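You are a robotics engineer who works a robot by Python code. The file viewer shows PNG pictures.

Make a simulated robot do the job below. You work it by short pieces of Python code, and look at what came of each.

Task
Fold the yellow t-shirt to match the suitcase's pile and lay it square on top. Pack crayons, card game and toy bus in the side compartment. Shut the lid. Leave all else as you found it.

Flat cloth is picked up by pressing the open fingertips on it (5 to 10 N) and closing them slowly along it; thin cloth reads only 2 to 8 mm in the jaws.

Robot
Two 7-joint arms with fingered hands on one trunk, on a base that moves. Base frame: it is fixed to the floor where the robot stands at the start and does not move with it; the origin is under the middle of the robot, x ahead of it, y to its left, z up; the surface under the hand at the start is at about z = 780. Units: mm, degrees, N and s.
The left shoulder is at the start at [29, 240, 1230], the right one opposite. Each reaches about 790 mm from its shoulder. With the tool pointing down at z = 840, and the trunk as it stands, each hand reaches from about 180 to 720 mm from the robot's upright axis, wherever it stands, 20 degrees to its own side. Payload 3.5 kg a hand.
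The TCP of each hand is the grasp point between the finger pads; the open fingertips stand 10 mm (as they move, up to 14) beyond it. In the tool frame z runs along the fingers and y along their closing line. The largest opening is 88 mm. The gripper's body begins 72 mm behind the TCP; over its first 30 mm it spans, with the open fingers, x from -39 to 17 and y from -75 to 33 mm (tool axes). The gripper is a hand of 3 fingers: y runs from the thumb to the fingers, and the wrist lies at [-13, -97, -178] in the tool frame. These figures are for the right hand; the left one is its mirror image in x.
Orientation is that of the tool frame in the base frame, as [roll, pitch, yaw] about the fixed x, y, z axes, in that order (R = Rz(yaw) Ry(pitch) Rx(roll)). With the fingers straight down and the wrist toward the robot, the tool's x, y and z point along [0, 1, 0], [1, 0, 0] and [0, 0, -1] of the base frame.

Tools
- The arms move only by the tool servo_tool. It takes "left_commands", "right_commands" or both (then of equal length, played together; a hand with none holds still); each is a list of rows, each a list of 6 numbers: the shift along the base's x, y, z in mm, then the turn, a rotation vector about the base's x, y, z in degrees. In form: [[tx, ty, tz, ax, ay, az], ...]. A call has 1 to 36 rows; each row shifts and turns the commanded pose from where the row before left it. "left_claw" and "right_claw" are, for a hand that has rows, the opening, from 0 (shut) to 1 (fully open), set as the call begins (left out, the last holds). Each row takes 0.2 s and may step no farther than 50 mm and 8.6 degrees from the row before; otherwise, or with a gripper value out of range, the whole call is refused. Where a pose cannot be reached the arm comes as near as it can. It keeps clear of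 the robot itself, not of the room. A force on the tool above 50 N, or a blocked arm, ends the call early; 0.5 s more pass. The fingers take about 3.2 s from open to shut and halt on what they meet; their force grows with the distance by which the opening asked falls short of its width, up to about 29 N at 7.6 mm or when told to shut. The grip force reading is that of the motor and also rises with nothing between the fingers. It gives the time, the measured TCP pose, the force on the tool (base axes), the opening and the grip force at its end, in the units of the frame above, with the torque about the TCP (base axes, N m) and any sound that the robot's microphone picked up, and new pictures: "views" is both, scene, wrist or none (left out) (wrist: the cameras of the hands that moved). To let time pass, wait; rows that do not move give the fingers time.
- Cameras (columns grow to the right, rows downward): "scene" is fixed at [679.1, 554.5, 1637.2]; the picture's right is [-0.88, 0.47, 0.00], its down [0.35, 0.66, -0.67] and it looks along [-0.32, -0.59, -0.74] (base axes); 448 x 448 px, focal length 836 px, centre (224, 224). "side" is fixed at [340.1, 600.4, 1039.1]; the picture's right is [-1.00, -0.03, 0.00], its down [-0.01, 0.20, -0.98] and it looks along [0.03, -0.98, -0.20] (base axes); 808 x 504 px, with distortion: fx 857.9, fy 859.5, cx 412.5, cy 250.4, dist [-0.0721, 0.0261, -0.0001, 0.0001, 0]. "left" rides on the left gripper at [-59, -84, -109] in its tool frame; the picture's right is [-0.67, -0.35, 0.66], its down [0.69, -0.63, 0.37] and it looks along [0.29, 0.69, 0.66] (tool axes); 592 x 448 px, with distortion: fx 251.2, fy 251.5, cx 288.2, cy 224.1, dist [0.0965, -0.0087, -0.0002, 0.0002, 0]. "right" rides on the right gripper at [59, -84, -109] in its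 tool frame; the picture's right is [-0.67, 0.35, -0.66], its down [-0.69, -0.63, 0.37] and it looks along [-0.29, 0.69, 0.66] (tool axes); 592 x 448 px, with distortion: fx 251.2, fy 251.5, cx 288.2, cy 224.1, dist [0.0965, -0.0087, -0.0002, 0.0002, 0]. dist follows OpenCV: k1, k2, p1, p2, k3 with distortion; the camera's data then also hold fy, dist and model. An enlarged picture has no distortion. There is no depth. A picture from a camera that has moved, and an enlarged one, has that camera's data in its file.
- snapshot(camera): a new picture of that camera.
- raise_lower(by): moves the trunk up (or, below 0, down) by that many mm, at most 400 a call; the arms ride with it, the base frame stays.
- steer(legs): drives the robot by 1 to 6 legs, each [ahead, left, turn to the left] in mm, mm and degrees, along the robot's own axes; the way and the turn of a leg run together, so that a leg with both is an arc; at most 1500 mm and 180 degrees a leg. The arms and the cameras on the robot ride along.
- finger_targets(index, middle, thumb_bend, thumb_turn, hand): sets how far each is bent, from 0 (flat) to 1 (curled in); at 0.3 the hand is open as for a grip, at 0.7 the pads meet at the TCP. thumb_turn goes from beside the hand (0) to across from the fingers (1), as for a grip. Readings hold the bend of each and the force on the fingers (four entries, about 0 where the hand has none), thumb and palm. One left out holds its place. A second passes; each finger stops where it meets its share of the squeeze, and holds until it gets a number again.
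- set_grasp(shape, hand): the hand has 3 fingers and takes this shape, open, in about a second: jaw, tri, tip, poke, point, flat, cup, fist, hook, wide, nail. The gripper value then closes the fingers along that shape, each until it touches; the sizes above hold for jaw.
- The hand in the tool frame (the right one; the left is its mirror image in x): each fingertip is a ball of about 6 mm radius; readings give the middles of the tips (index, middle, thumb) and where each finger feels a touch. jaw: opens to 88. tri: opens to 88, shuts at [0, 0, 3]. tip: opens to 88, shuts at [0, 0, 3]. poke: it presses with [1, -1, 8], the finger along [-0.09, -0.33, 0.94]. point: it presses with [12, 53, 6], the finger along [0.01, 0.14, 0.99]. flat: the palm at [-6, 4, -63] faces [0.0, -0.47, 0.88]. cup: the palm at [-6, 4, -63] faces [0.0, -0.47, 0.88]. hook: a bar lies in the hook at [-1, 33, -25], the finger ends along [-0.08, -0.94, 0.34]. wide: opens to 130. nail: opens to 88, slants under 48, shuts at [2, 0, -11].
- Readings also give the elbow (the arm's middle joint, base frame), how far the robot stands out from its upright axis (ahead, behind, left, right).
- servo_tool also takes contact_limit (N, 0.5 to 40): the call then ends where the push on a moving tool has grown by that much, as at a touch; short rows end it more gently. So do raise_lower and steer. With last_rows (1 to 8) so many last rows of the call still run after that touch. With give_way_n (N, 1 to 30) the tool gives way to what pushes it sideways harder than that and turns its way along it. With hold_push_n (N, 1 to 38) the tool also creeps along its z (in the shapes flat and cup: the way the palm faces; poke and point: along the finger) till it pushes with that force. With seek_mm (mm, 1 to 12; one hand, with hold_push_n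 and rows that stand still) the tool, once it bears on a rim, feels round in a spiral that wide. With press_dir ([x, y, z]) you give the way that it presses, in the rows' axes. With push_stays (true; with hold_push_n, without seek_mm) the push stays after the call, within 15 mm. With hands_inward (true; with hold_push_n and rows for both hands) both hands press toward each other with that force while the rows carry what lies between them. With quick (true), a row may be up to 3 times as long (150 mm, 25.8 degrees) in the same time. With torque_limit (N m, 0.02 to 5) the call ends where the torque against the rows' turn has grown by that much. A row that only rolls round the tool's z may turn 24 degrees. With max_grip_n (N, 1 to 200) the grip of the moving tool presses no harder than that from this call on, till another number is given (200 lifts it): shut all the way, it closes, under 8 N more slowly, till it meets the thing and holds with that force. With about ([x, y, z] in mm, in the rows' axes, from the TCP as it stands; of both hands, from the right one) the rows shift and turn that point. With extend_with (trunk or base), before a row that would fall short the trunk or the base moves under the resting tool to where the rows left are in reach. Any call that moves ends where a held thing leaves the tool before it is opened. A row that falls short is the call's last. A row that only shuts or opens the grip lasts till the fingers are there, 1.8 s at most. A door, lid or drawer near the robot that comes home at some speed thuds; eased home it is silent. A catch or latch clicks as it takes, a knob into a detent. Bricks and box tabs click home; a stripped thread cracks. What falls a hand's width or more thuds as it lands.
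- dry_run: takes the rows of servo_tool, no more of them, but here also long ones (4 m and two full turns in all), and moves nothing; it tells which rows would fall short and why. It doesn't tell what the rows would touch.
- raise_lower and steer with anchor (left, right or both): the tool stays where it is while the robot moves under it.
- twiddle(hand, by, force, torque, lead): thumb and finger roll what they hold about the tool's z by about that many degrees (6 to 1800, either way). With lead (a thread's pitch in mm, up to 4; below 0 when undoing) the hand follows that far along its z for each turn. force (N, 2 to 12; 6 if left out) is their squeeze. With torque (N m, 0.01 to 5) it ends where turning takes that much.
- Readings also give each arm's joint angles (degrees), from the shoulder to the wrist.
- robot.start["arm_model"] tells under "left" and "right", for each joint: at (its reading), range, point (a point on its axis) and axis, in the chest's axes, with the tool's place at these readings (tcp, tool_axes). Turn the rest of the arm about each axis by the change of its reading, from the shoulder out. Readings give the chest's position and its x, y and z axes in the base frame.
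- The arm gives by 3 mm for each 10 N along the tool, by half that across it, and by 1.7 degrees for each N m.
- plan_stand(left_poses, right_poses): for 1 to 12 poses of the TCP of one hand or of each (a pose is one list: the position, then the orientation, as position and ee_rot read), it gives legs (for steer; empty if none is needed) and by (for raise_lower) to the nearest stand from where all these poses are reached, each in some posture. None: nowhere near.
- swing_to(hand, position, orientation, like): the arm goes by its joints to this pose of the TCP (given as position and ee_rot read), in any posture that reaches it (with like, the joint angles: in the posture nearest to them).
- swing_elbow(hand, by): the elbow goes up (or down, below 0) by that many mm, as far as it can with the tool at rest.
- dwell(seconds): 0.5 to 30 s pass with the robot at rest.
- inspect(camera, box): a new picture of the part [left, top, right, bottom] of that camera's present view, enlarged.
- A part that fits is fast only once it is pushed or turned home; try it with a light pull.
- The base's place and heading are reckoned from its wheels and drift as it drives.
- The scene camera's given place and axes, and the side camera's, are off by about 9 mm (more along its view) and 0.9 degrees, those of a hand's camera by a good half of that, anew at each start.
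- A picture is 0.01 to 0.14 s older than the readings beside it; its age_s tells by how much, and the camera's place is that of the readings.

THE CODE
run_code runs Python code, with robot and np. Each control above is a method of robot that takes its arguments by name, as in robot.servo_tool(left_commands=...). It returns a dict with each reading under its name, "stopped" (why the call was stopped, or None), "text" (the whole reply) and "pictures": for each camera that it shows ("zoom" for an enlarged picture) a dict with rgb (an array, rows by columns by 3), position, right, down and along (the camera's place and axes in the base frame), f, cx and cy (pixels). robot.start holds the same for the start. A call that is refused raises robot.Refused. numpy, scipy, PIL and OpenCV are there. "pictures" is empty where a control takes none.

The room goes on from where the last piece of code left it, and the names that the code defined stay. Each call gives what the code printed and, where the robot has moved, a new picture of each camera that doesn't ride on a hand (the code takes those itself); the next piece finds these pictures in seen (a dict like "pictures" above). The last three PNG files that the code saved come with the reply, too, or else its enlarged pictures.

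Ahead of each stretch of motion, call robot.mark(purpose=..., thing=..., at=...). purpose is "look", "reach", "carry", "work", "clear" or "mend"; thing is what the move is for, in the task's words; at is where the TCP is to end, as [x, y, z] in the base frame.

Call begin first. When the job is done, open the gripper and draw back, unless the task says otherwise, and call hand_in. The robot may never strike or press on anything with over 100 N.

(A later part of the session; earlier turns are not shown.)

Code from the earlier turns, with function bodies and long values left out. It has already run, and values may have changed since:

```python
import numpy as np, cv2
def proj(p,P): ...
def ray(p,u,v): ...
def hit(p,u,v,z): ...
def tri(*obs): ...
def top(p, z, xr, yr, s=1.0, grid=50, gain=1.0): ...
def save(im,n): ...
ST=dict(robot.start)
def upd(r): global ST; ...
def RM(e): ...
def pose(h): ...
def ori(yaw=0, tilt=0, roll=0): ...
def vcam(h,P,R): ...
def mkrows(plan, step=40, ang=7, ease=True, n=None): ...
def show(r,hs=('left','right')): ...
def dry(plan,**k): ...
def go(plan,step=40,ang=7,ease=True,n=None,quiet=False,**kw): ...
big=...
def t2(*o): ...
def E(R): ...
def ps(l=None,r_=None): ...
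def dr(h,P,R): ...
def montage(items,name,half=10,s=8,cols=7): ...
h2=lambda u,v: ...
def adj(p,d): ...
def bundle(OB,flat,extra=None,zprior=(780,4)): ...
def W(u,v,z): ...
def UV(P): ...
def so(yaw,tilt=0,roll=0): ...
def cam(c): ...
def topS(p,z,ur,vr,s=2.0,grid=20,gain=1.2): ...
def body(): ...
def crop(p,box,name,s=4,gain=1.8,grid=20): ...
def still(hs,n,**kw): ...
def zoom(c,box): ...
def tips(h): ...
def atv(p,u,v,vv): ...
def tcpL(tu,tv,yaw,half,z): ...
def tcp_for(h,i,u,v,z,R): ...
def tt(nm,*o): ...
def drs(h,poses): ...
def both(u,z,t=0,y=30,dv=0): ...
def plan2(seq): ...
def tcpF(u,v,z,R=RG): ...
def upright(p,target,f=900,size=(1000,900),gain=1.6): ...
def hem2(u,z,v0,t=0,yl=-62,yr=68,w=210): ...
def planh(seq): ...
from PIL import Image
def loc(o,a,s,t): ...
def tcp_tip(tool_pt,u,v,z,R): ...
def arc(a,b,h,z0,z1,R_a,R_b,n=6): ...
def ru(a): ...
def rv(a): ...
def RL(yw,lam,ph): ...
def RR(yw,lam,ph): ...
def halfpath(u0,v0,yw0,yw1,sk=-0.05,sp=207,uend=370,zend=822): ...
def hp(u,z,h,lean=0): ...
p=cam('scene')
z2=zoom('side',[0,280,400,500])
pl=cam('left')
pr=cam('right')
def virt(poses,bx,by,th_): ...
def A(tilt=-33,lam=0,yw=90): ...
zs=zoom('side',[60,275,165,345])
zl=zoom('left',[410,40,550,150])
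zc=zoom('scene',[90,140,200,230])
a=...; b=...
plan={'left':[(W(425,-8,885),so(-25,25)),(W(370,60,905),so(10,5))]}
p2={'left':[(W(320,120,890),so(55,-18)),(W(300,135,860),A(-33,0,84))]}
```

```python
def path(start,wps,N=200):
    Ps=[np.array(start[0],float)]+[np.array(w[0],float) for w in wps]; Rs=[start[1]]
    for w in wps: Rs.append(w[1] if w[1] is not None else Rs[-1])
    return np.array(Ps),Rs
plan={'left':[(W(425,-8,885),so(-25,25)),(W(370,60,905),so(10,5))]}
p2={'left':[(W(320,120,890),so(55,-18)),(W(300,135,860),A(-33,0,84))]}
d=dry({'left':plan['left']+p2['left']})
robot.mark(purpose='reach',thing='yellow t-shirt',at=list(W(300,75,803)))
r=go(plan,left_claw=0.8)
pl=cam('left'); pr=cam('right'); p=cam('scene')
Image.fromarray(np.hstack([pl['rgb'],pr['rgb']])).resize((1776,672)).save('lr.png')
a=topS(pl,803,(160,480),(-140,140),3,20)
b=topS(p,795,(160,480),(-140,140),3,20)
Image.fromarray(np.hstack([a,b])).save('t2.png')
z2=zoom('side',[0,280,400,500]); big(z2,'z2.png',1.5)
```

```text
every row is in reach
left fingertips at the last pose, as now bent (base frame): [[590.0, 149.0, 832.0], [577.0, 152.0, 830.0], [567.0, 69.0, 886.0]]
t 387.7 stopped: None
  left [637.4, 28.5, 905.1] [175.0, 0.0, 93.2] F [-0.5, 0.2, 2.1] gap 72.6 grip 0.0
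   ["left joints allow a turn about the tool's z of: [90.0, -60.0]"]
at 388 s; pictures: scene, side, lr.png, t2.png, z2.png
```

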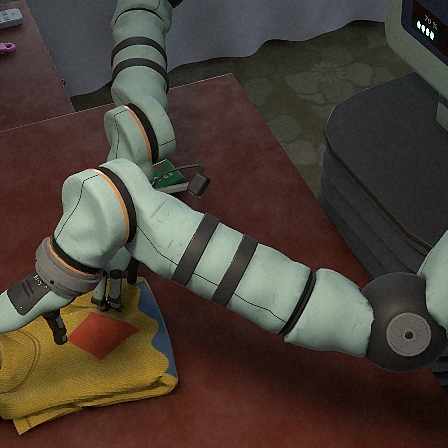

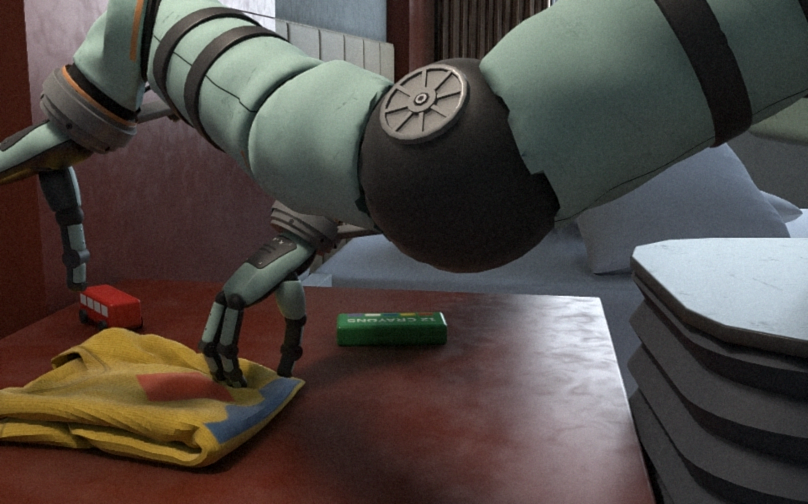

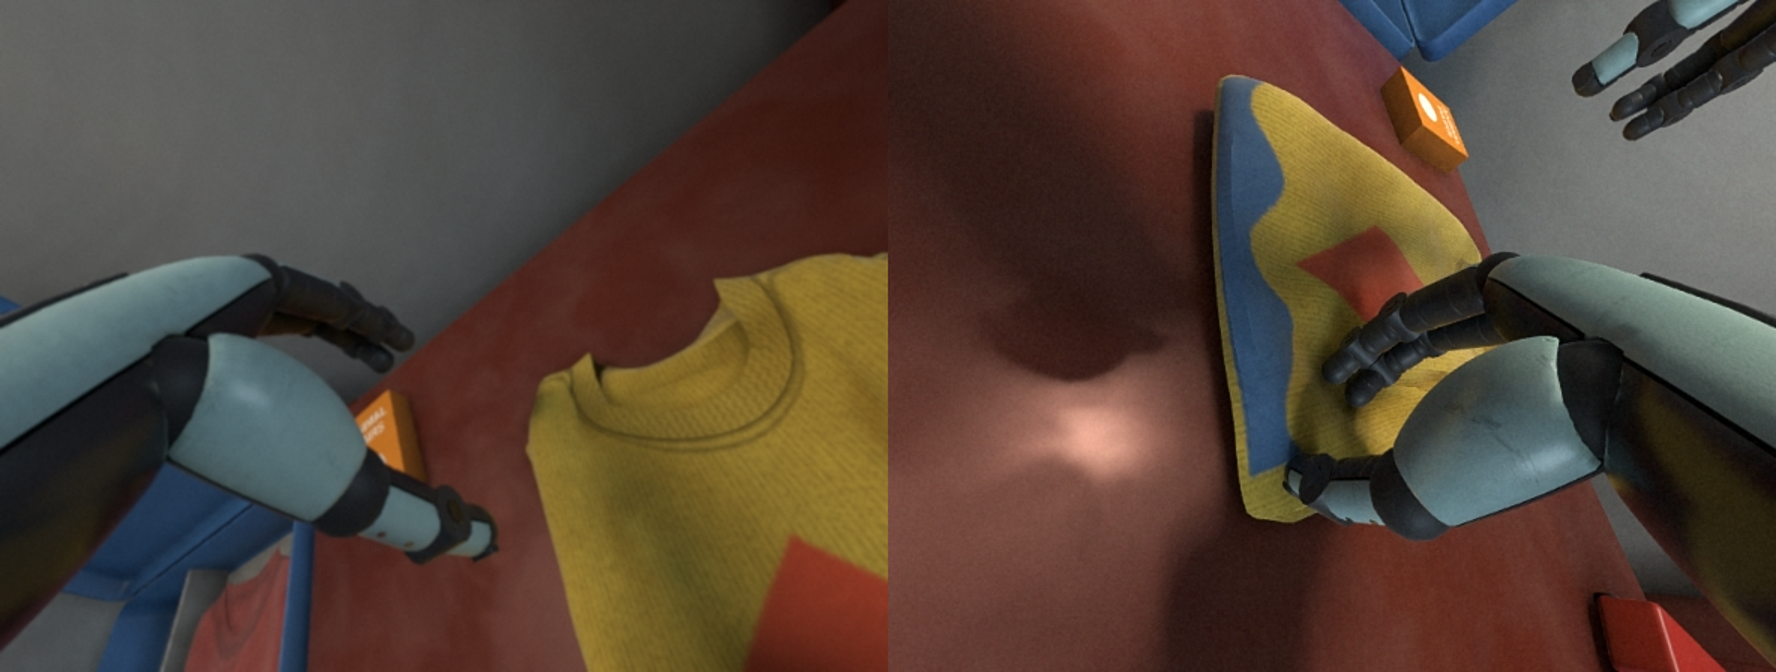

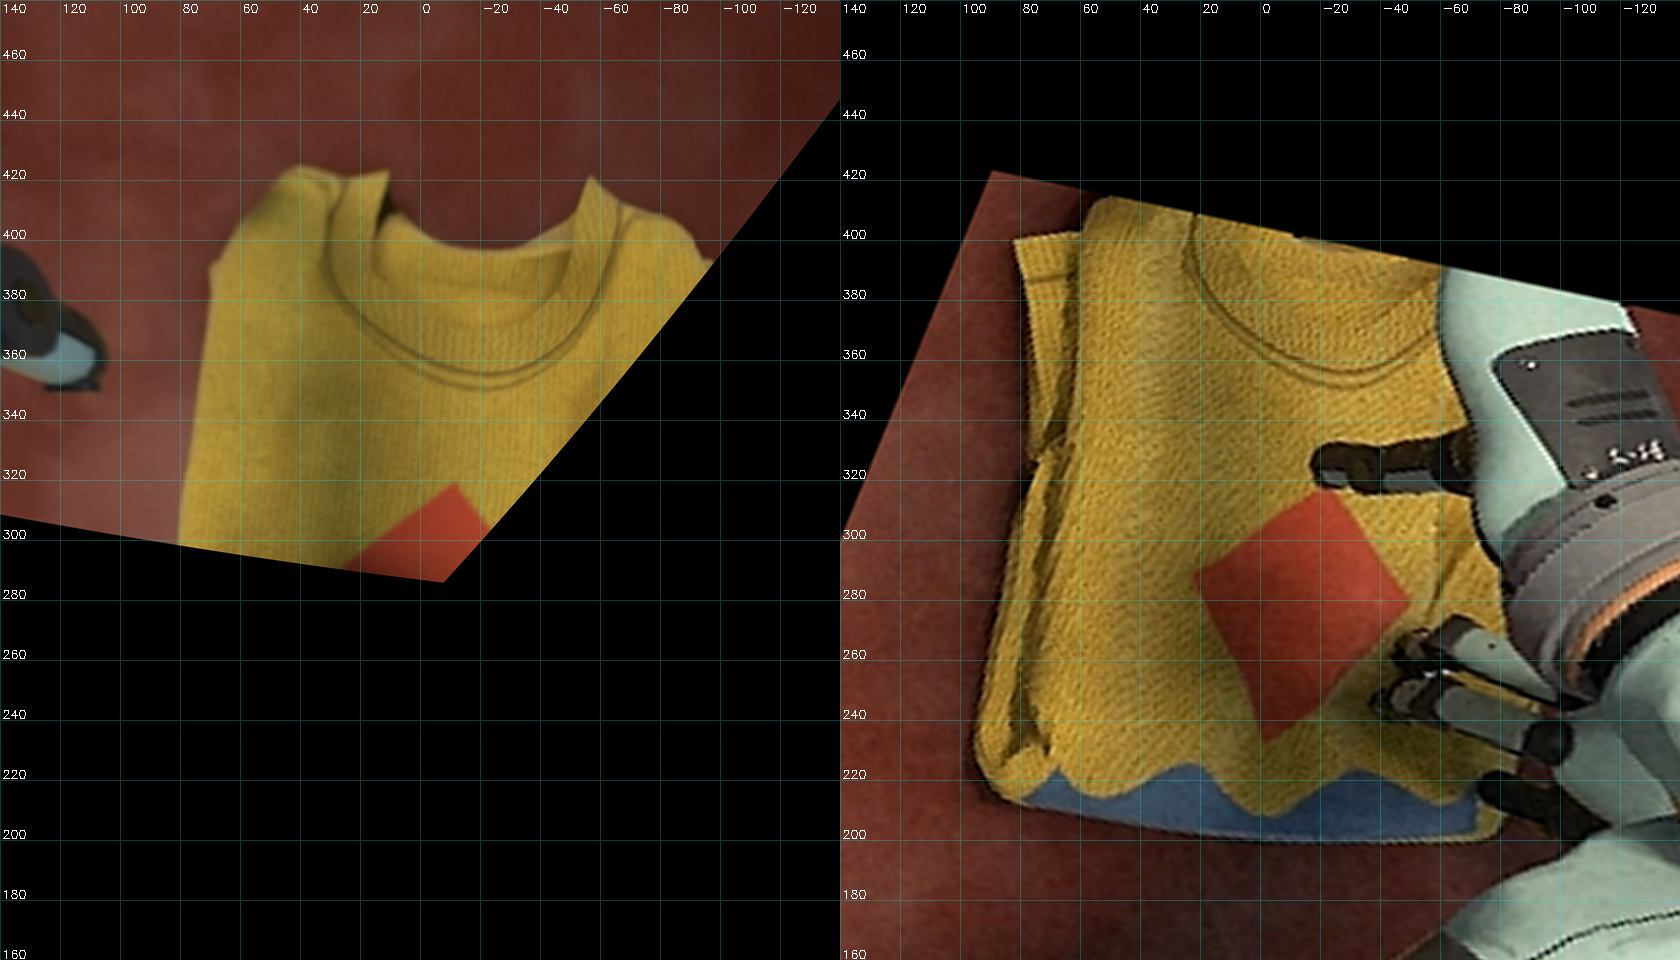

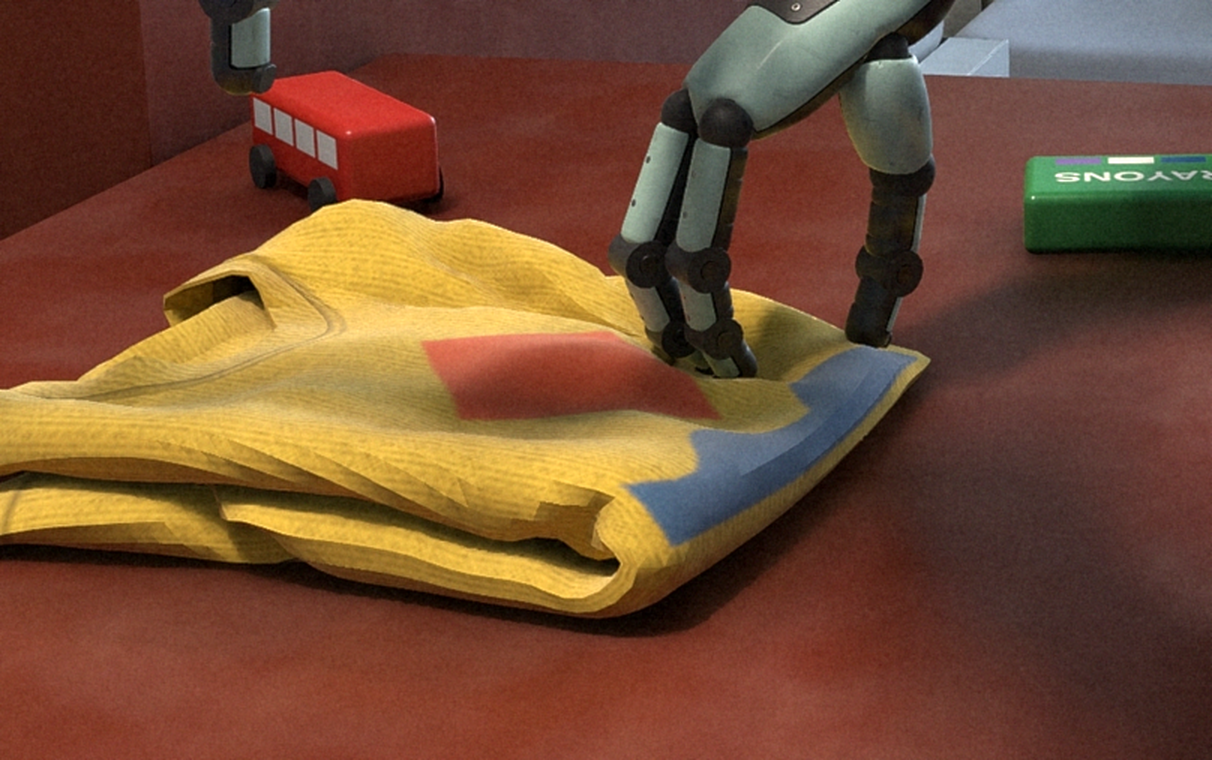

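```python
G=A(-33,0,83)
tl=np.array(ST['left_fingertips']) if 'left_fingertips' in ST else None
T=tips('left'); Pl,Rl=pose('left')
tool=[Rl.inv().apply(W(*t)-Pl) for t in T]; print(np.round(tool,1))
fm=(tool[0]+tool[1])/2
plan={'left':[(W(335,85,885),so(50,-16)),(tcp_tip(fm,318,108,820,G),G),(tcp_tip(fm,318,100,789,G),G)]}
full={'left':plan['left']+[(tcp_tip(fm,313,60,787.5,G),G)]}
d=dry(full)
r=go(plan)
print(tips('left'))
z2=zoom('side',[0,280,300,500]); big(z2,'z2.png',1.5)
pl=cam('left'); big(pl,'l.png',2)
```

```text
[[ -4.2  41.2   2.8]
 [  8.9  41.2   2.8]
 [ -0.  -42.2   2.6]]
every row is in reach
left fingertips at the last pose, as now bent (base frame): [[588.0, 33.0, 787.0], [574.0, 36.0, 788.0], [567.0, -34.0, 833.0]]
t 391.4 stopped: None
  left [585.2, 41.1, 814.0] [-147.0, -0.3, 166.7] F [0.3, 0.1, 1.9] gap 72.6 grip 0.0
   ["left joints allow a turn about the tool's z of: [150.0, -20.0]"]
[[324.5, 99.2, 789.2], [311.5, 100.7, 789.3], [312.2, 30.3, 834.8]]
at 391 s; pictures: scene, side, z2.png, l.png
```

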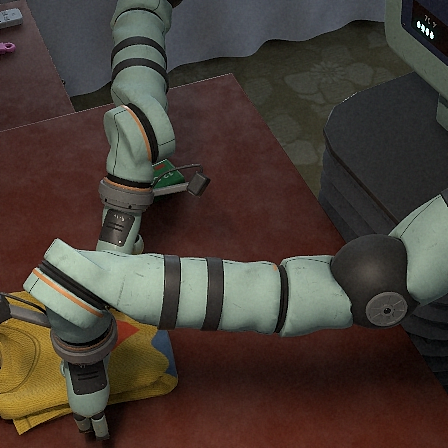

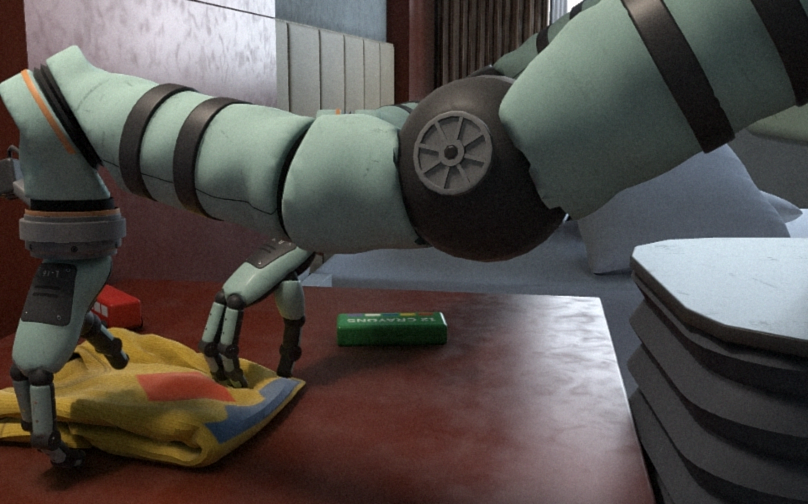

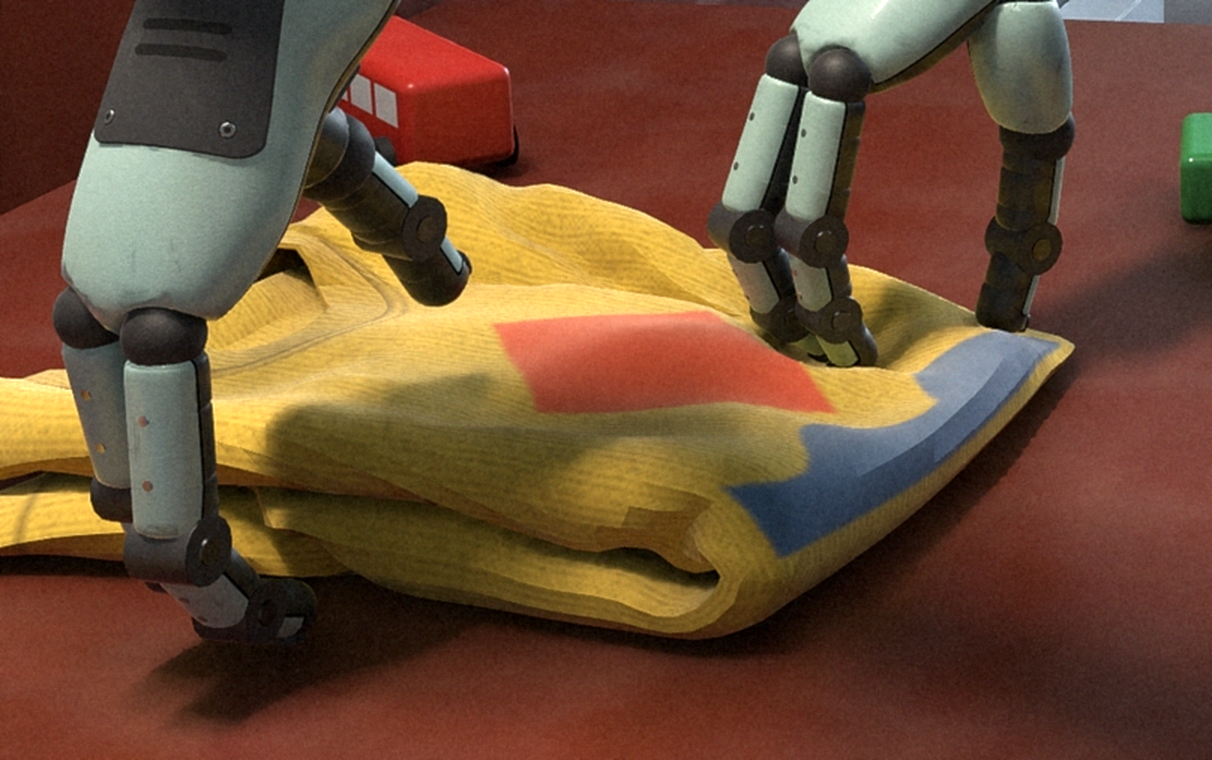

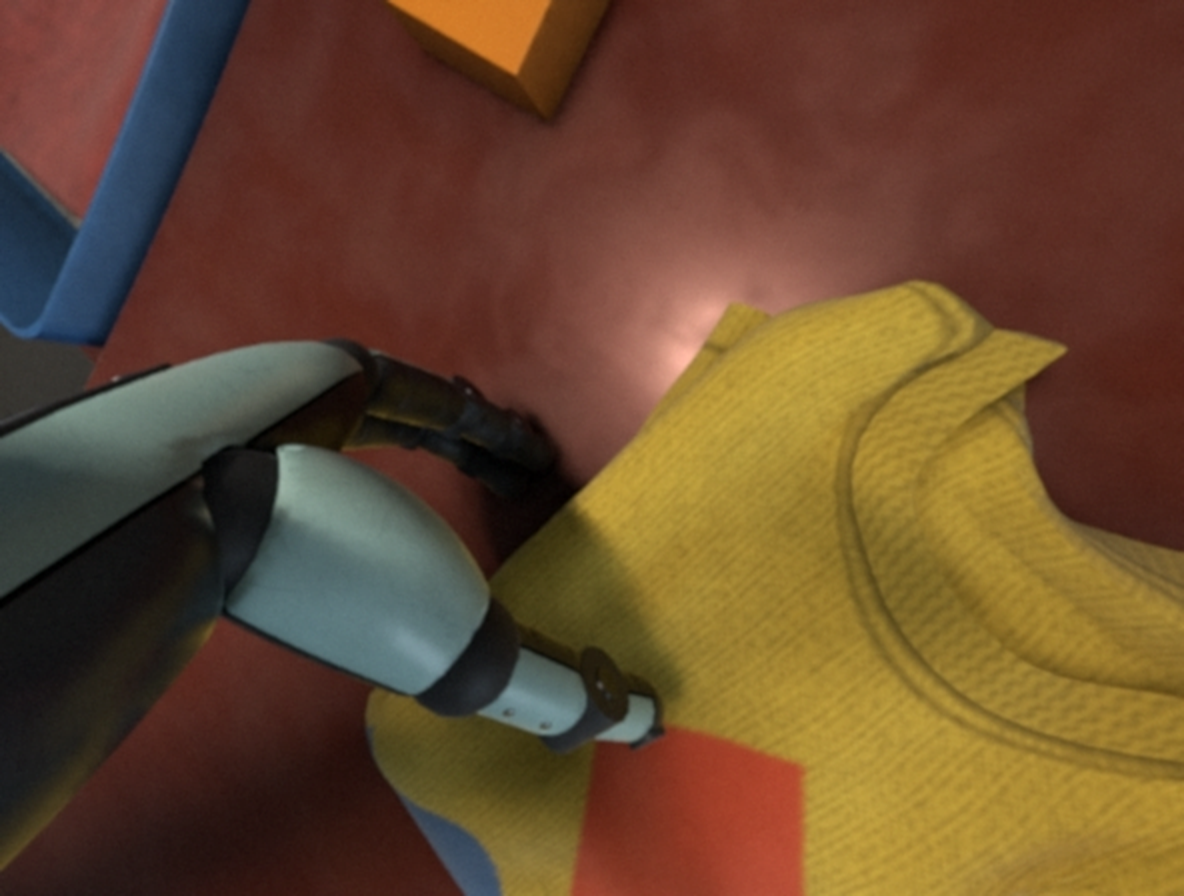

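```python
r=go({'left':[(tcp_tip(fm,315,88,788,G),G),(tcp_tip(fm,311,56,788,G),G)]},step=8)
print(tips('left'))
z2=zoom('side',[0,280,300,500]); big(z2,'z2.png',1.5)
pl=cam('left'); big(pl,'l.png',2)
z1=zoom('scene',[0,300,200,448]); big(z1,'z1.png',2)
```

```text
t 393.3 stopped: None
  left [573.6, -2.2, 812.5] [-147.0, 0.2, 166.7] F [0.5, 0.5, 0.8] gap 72.6 grip 0.0
   ["left joints allow a turn about the tool's z of: [160.0, -10.0]"]
[[318.0, 54.8, 787.7], [305.0, 56.4, 787.7], [305.4, -14.0, 833.3]]
at 393 s; pictures: scene, side, z2.png, l.png, z1.png
```

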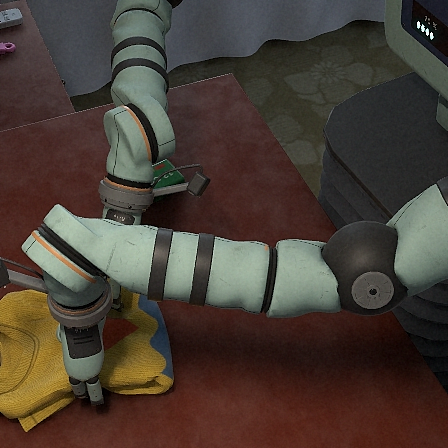

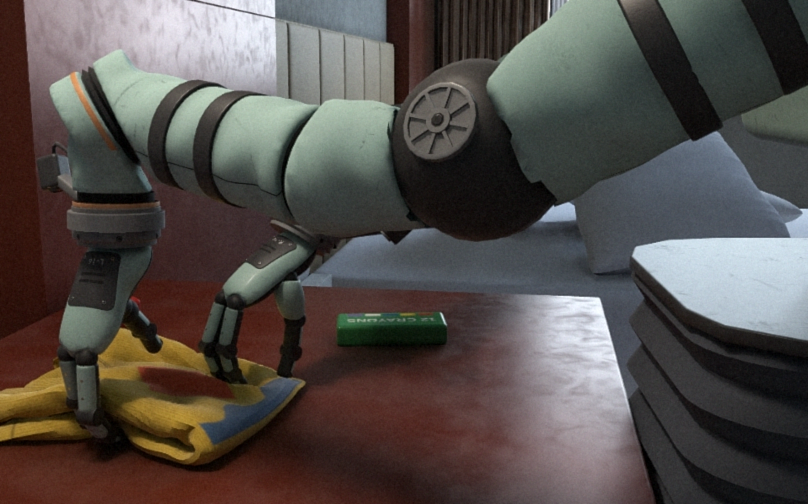

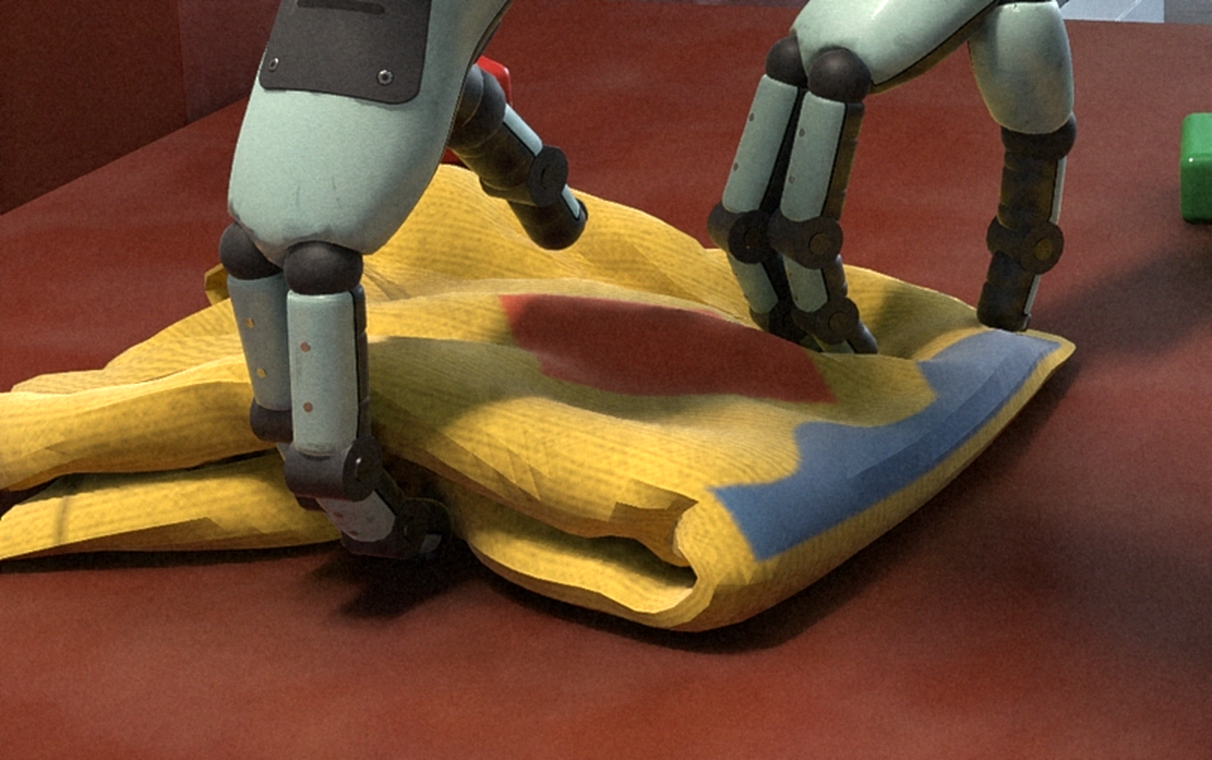

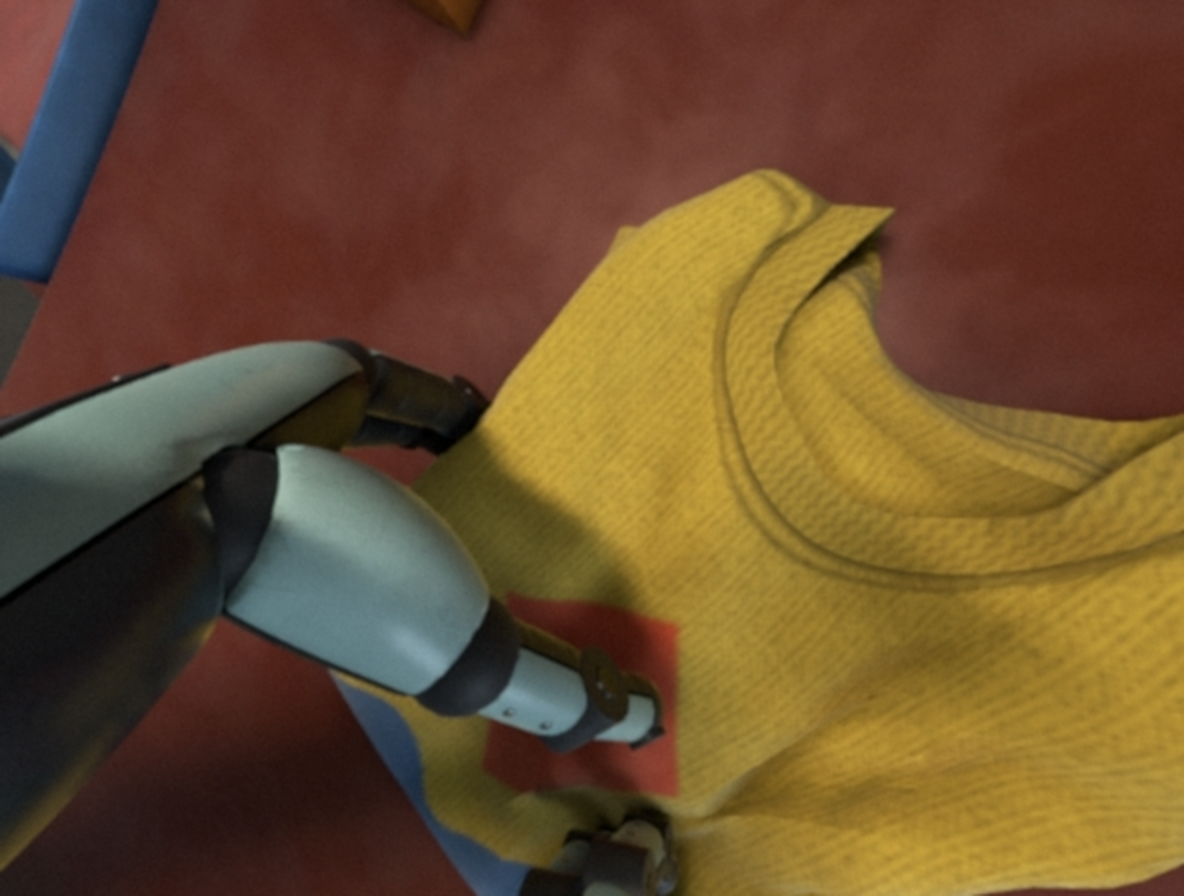

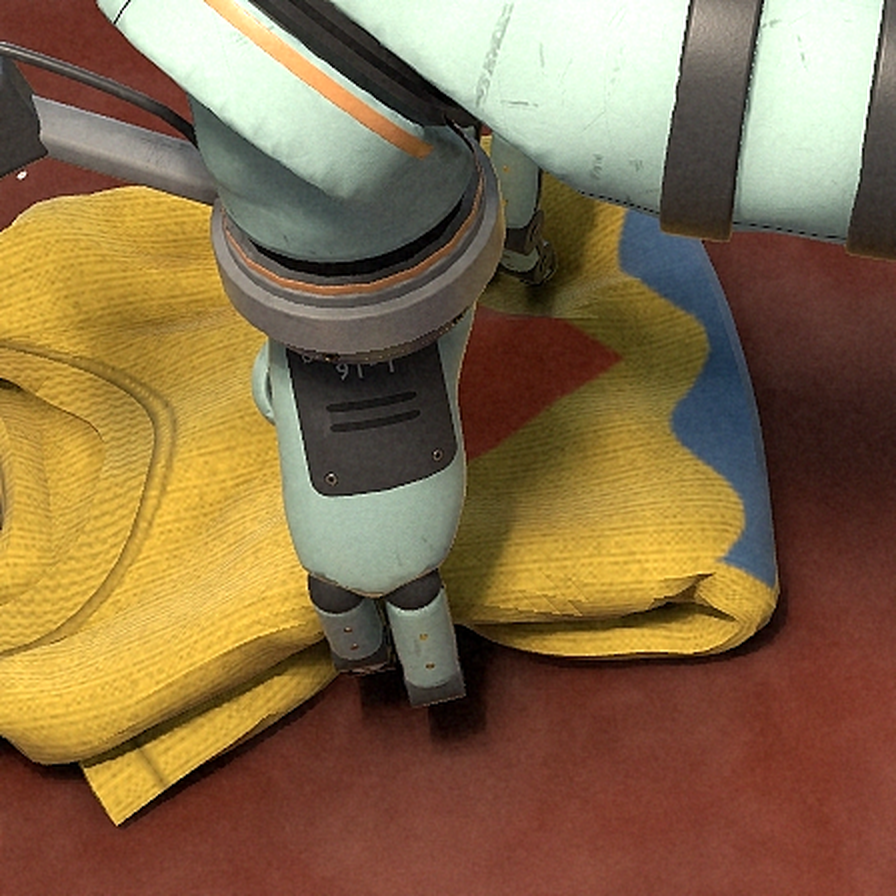

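```python
z2=zoom('side',[50,390,170,465]); big(z2,'z2.png',1.5,2.2)
z1=zoom('scene',[55,365,130,425]); big(z1,'z1.png',2,2.0)
```

```text
at 393 s; pictures: z2.png, z1.png
```

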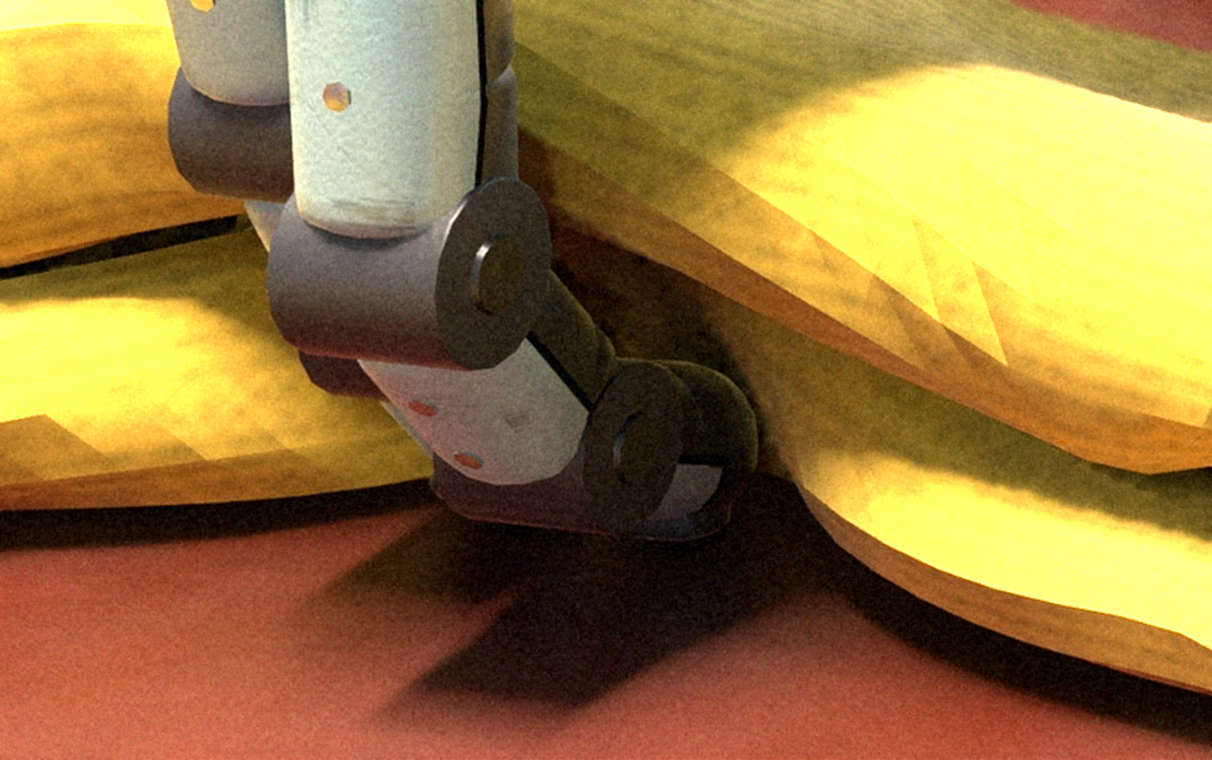

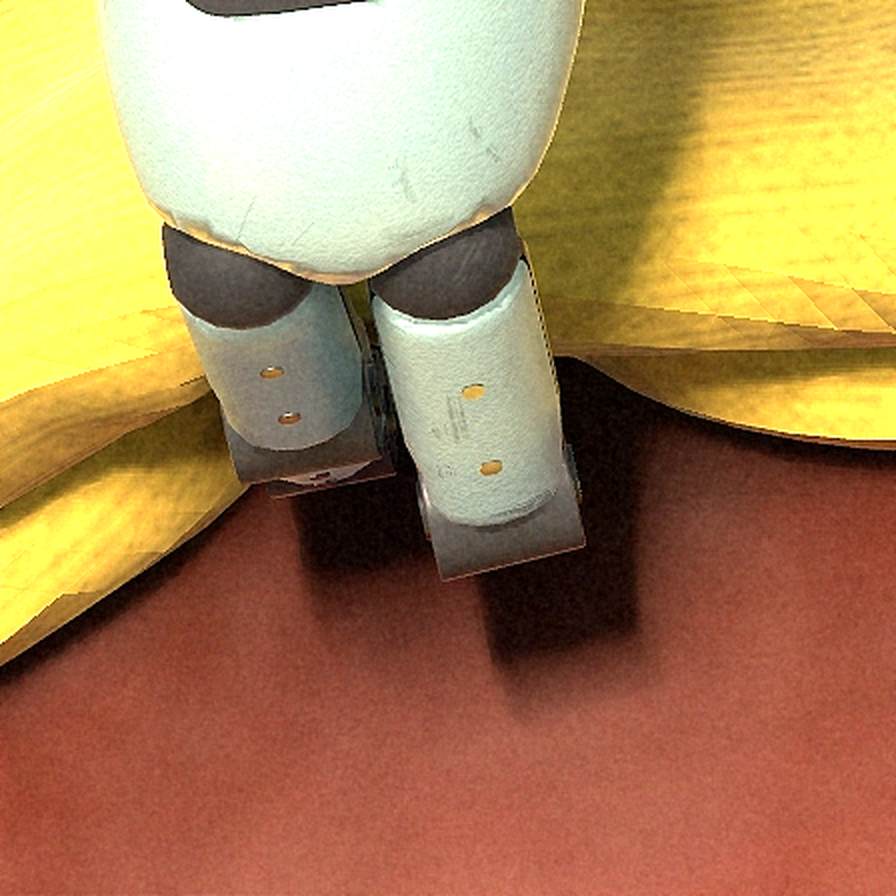

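```python
G2=A(-11,0,83)
f4=[2.3,23.5,3]
plan={'left':[(tcp_tip(fm,314,82,788.5,G),G)]}
r=go(plan,step=10)
plan={'left':[(tcp_tip([2.3,33,3],314,82,788.5,A(-24,0,83)),A(-24,0,83)),(tcp_tip(f4,314,82,788.5,G2),G2)]}
d=dry(plan,n=8)
r=go(plan,n=8,left_claw=0.4)
print(tips('left'))
z2=zoom('side',[0,340,240,490]); big(z2,'z2.png',1.5,1.8)
pl=cam('left'); big(pl,'l.png',2)
z1=zoom('scene',[0,300,200,448]); big(z1,'z1.png',2)
```

```text
t 394.8 stopped: None
  left [578.2, 24.2, 813.5] [-147.1, -0.3, 166.6] F [0.9, -0.5, 0.4] gap 72.6 grip 0.0
   ["left joints allow a turn about the tool's z of: [160.0, -20.0]"]
every row is in reach
left fingertips at the last pose, as now bent (base frame): [[596.0, 71.0, 785.0], [582.0, 74.0, 785.0], [571.0, -7.0, 801.0]]
t 397.7 stopped: None
  left [581.0, 33.7, 795.8] [-169.1, 0.2, 166.1] F [1.7, -1.9, 0.8] gap 34.0 grip 0.1
   ["left joints allow a turn about the tool's z of: [170.0, 0.0]"]
[[321.4, 79.8, 786.9], [307.1, 82.4, 788.1], [309.4, 34.5, 797.7]]
at 398 s; pictures: scene, side, z2.png, l.png, z1.png
```

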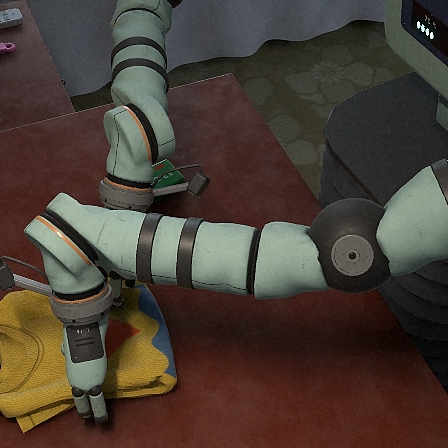

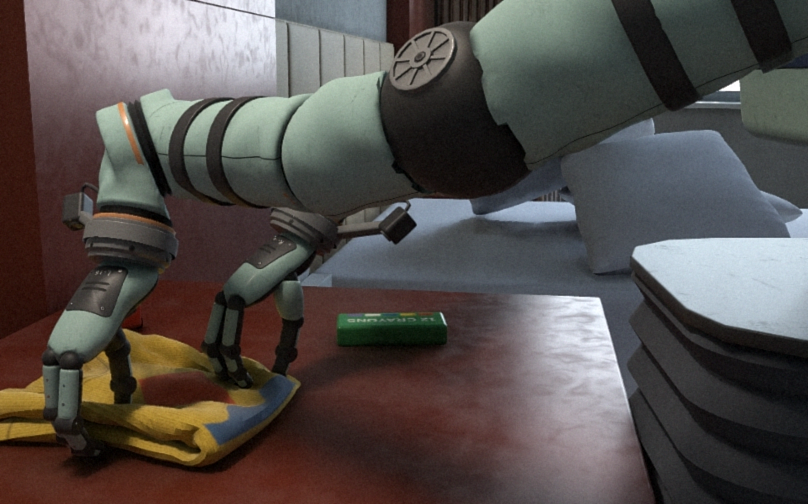

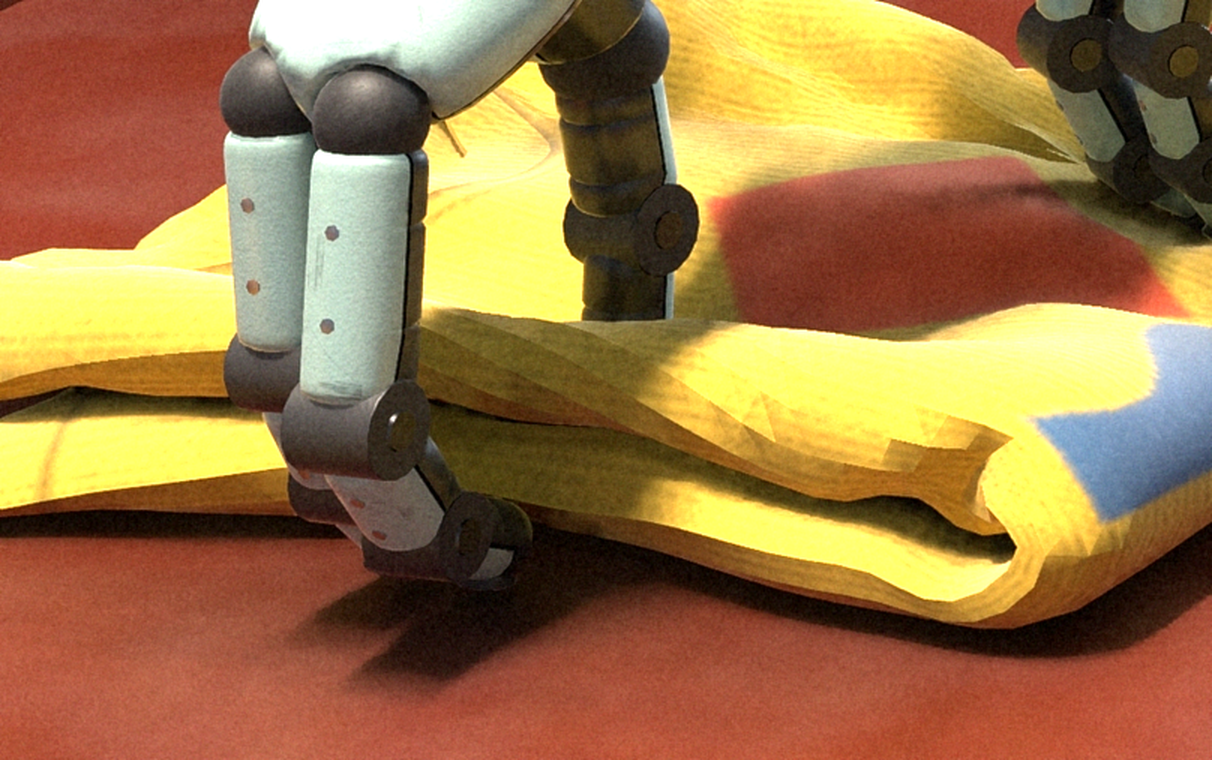

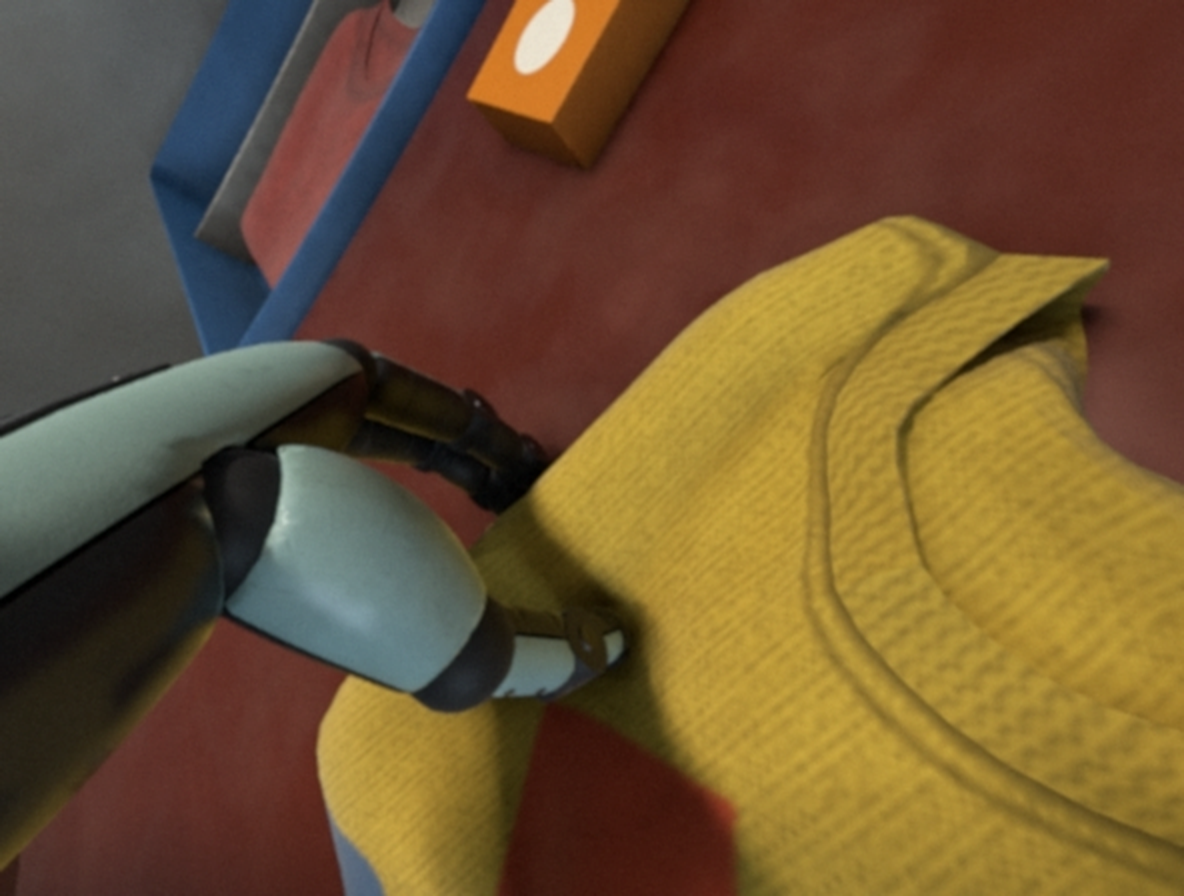

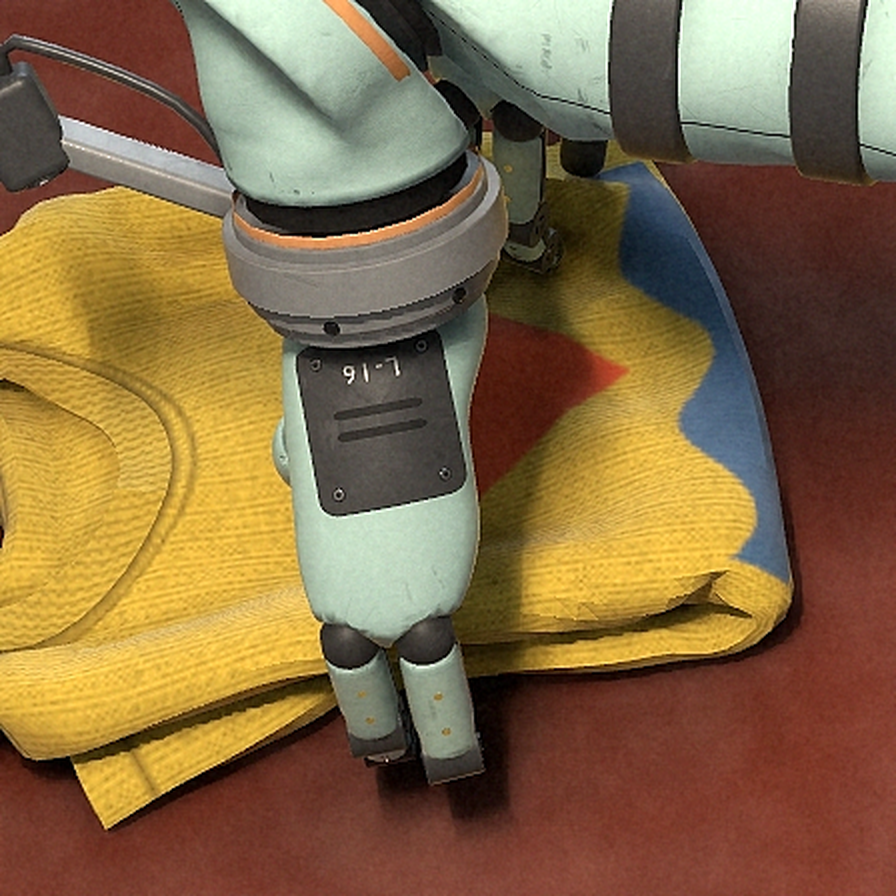

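```python
print(pose('right')[0], ST['right_ft_force'])
G3=A(-28,0,83)
rows=mkrows({'left':[(W(311,42,794.5),G3)]},n=7,ease=False)['left_commands']+[[0]*6]*4
r=upd(robot.servo_tool(left_commands=rows,left_claw=0)); show(r)
print(tips('left'))
z2=zoom('side',[0,340,240,490]); big(z2,'z2.png',1.5,1.8)
pl=cam('left'); big(pl,'l.png',2)
z1=zoom('scene',[0,300,200,448]); big(z1,'z1.png',2)
```

```text
[487.8 -75.8 797.3] [1.4, 1.3, 4.6]
t 400.3 stopped: None
  left [576.5, 16.7, 795.4] [-152.0, 0.0, 166.6] F [0.6, 0.5, 3.1] gap 0.0 grip 29.4
  right [487.7, -75.8, 797.3] [179.9, 0.0, 128.7] F [1.5, 1.2, 4.4] gap 22.1 grip 0.5
   ["left joints allow a turn about the tool's z of: [160.0, -10.0]"]
[[315.6, 41.6, 790.8], [302.5, 43.3, 791.2], [309.3, 28.6, 797.8]]
at 401 s; pictures: scene, side, z2.png, l.png, z1.png
```

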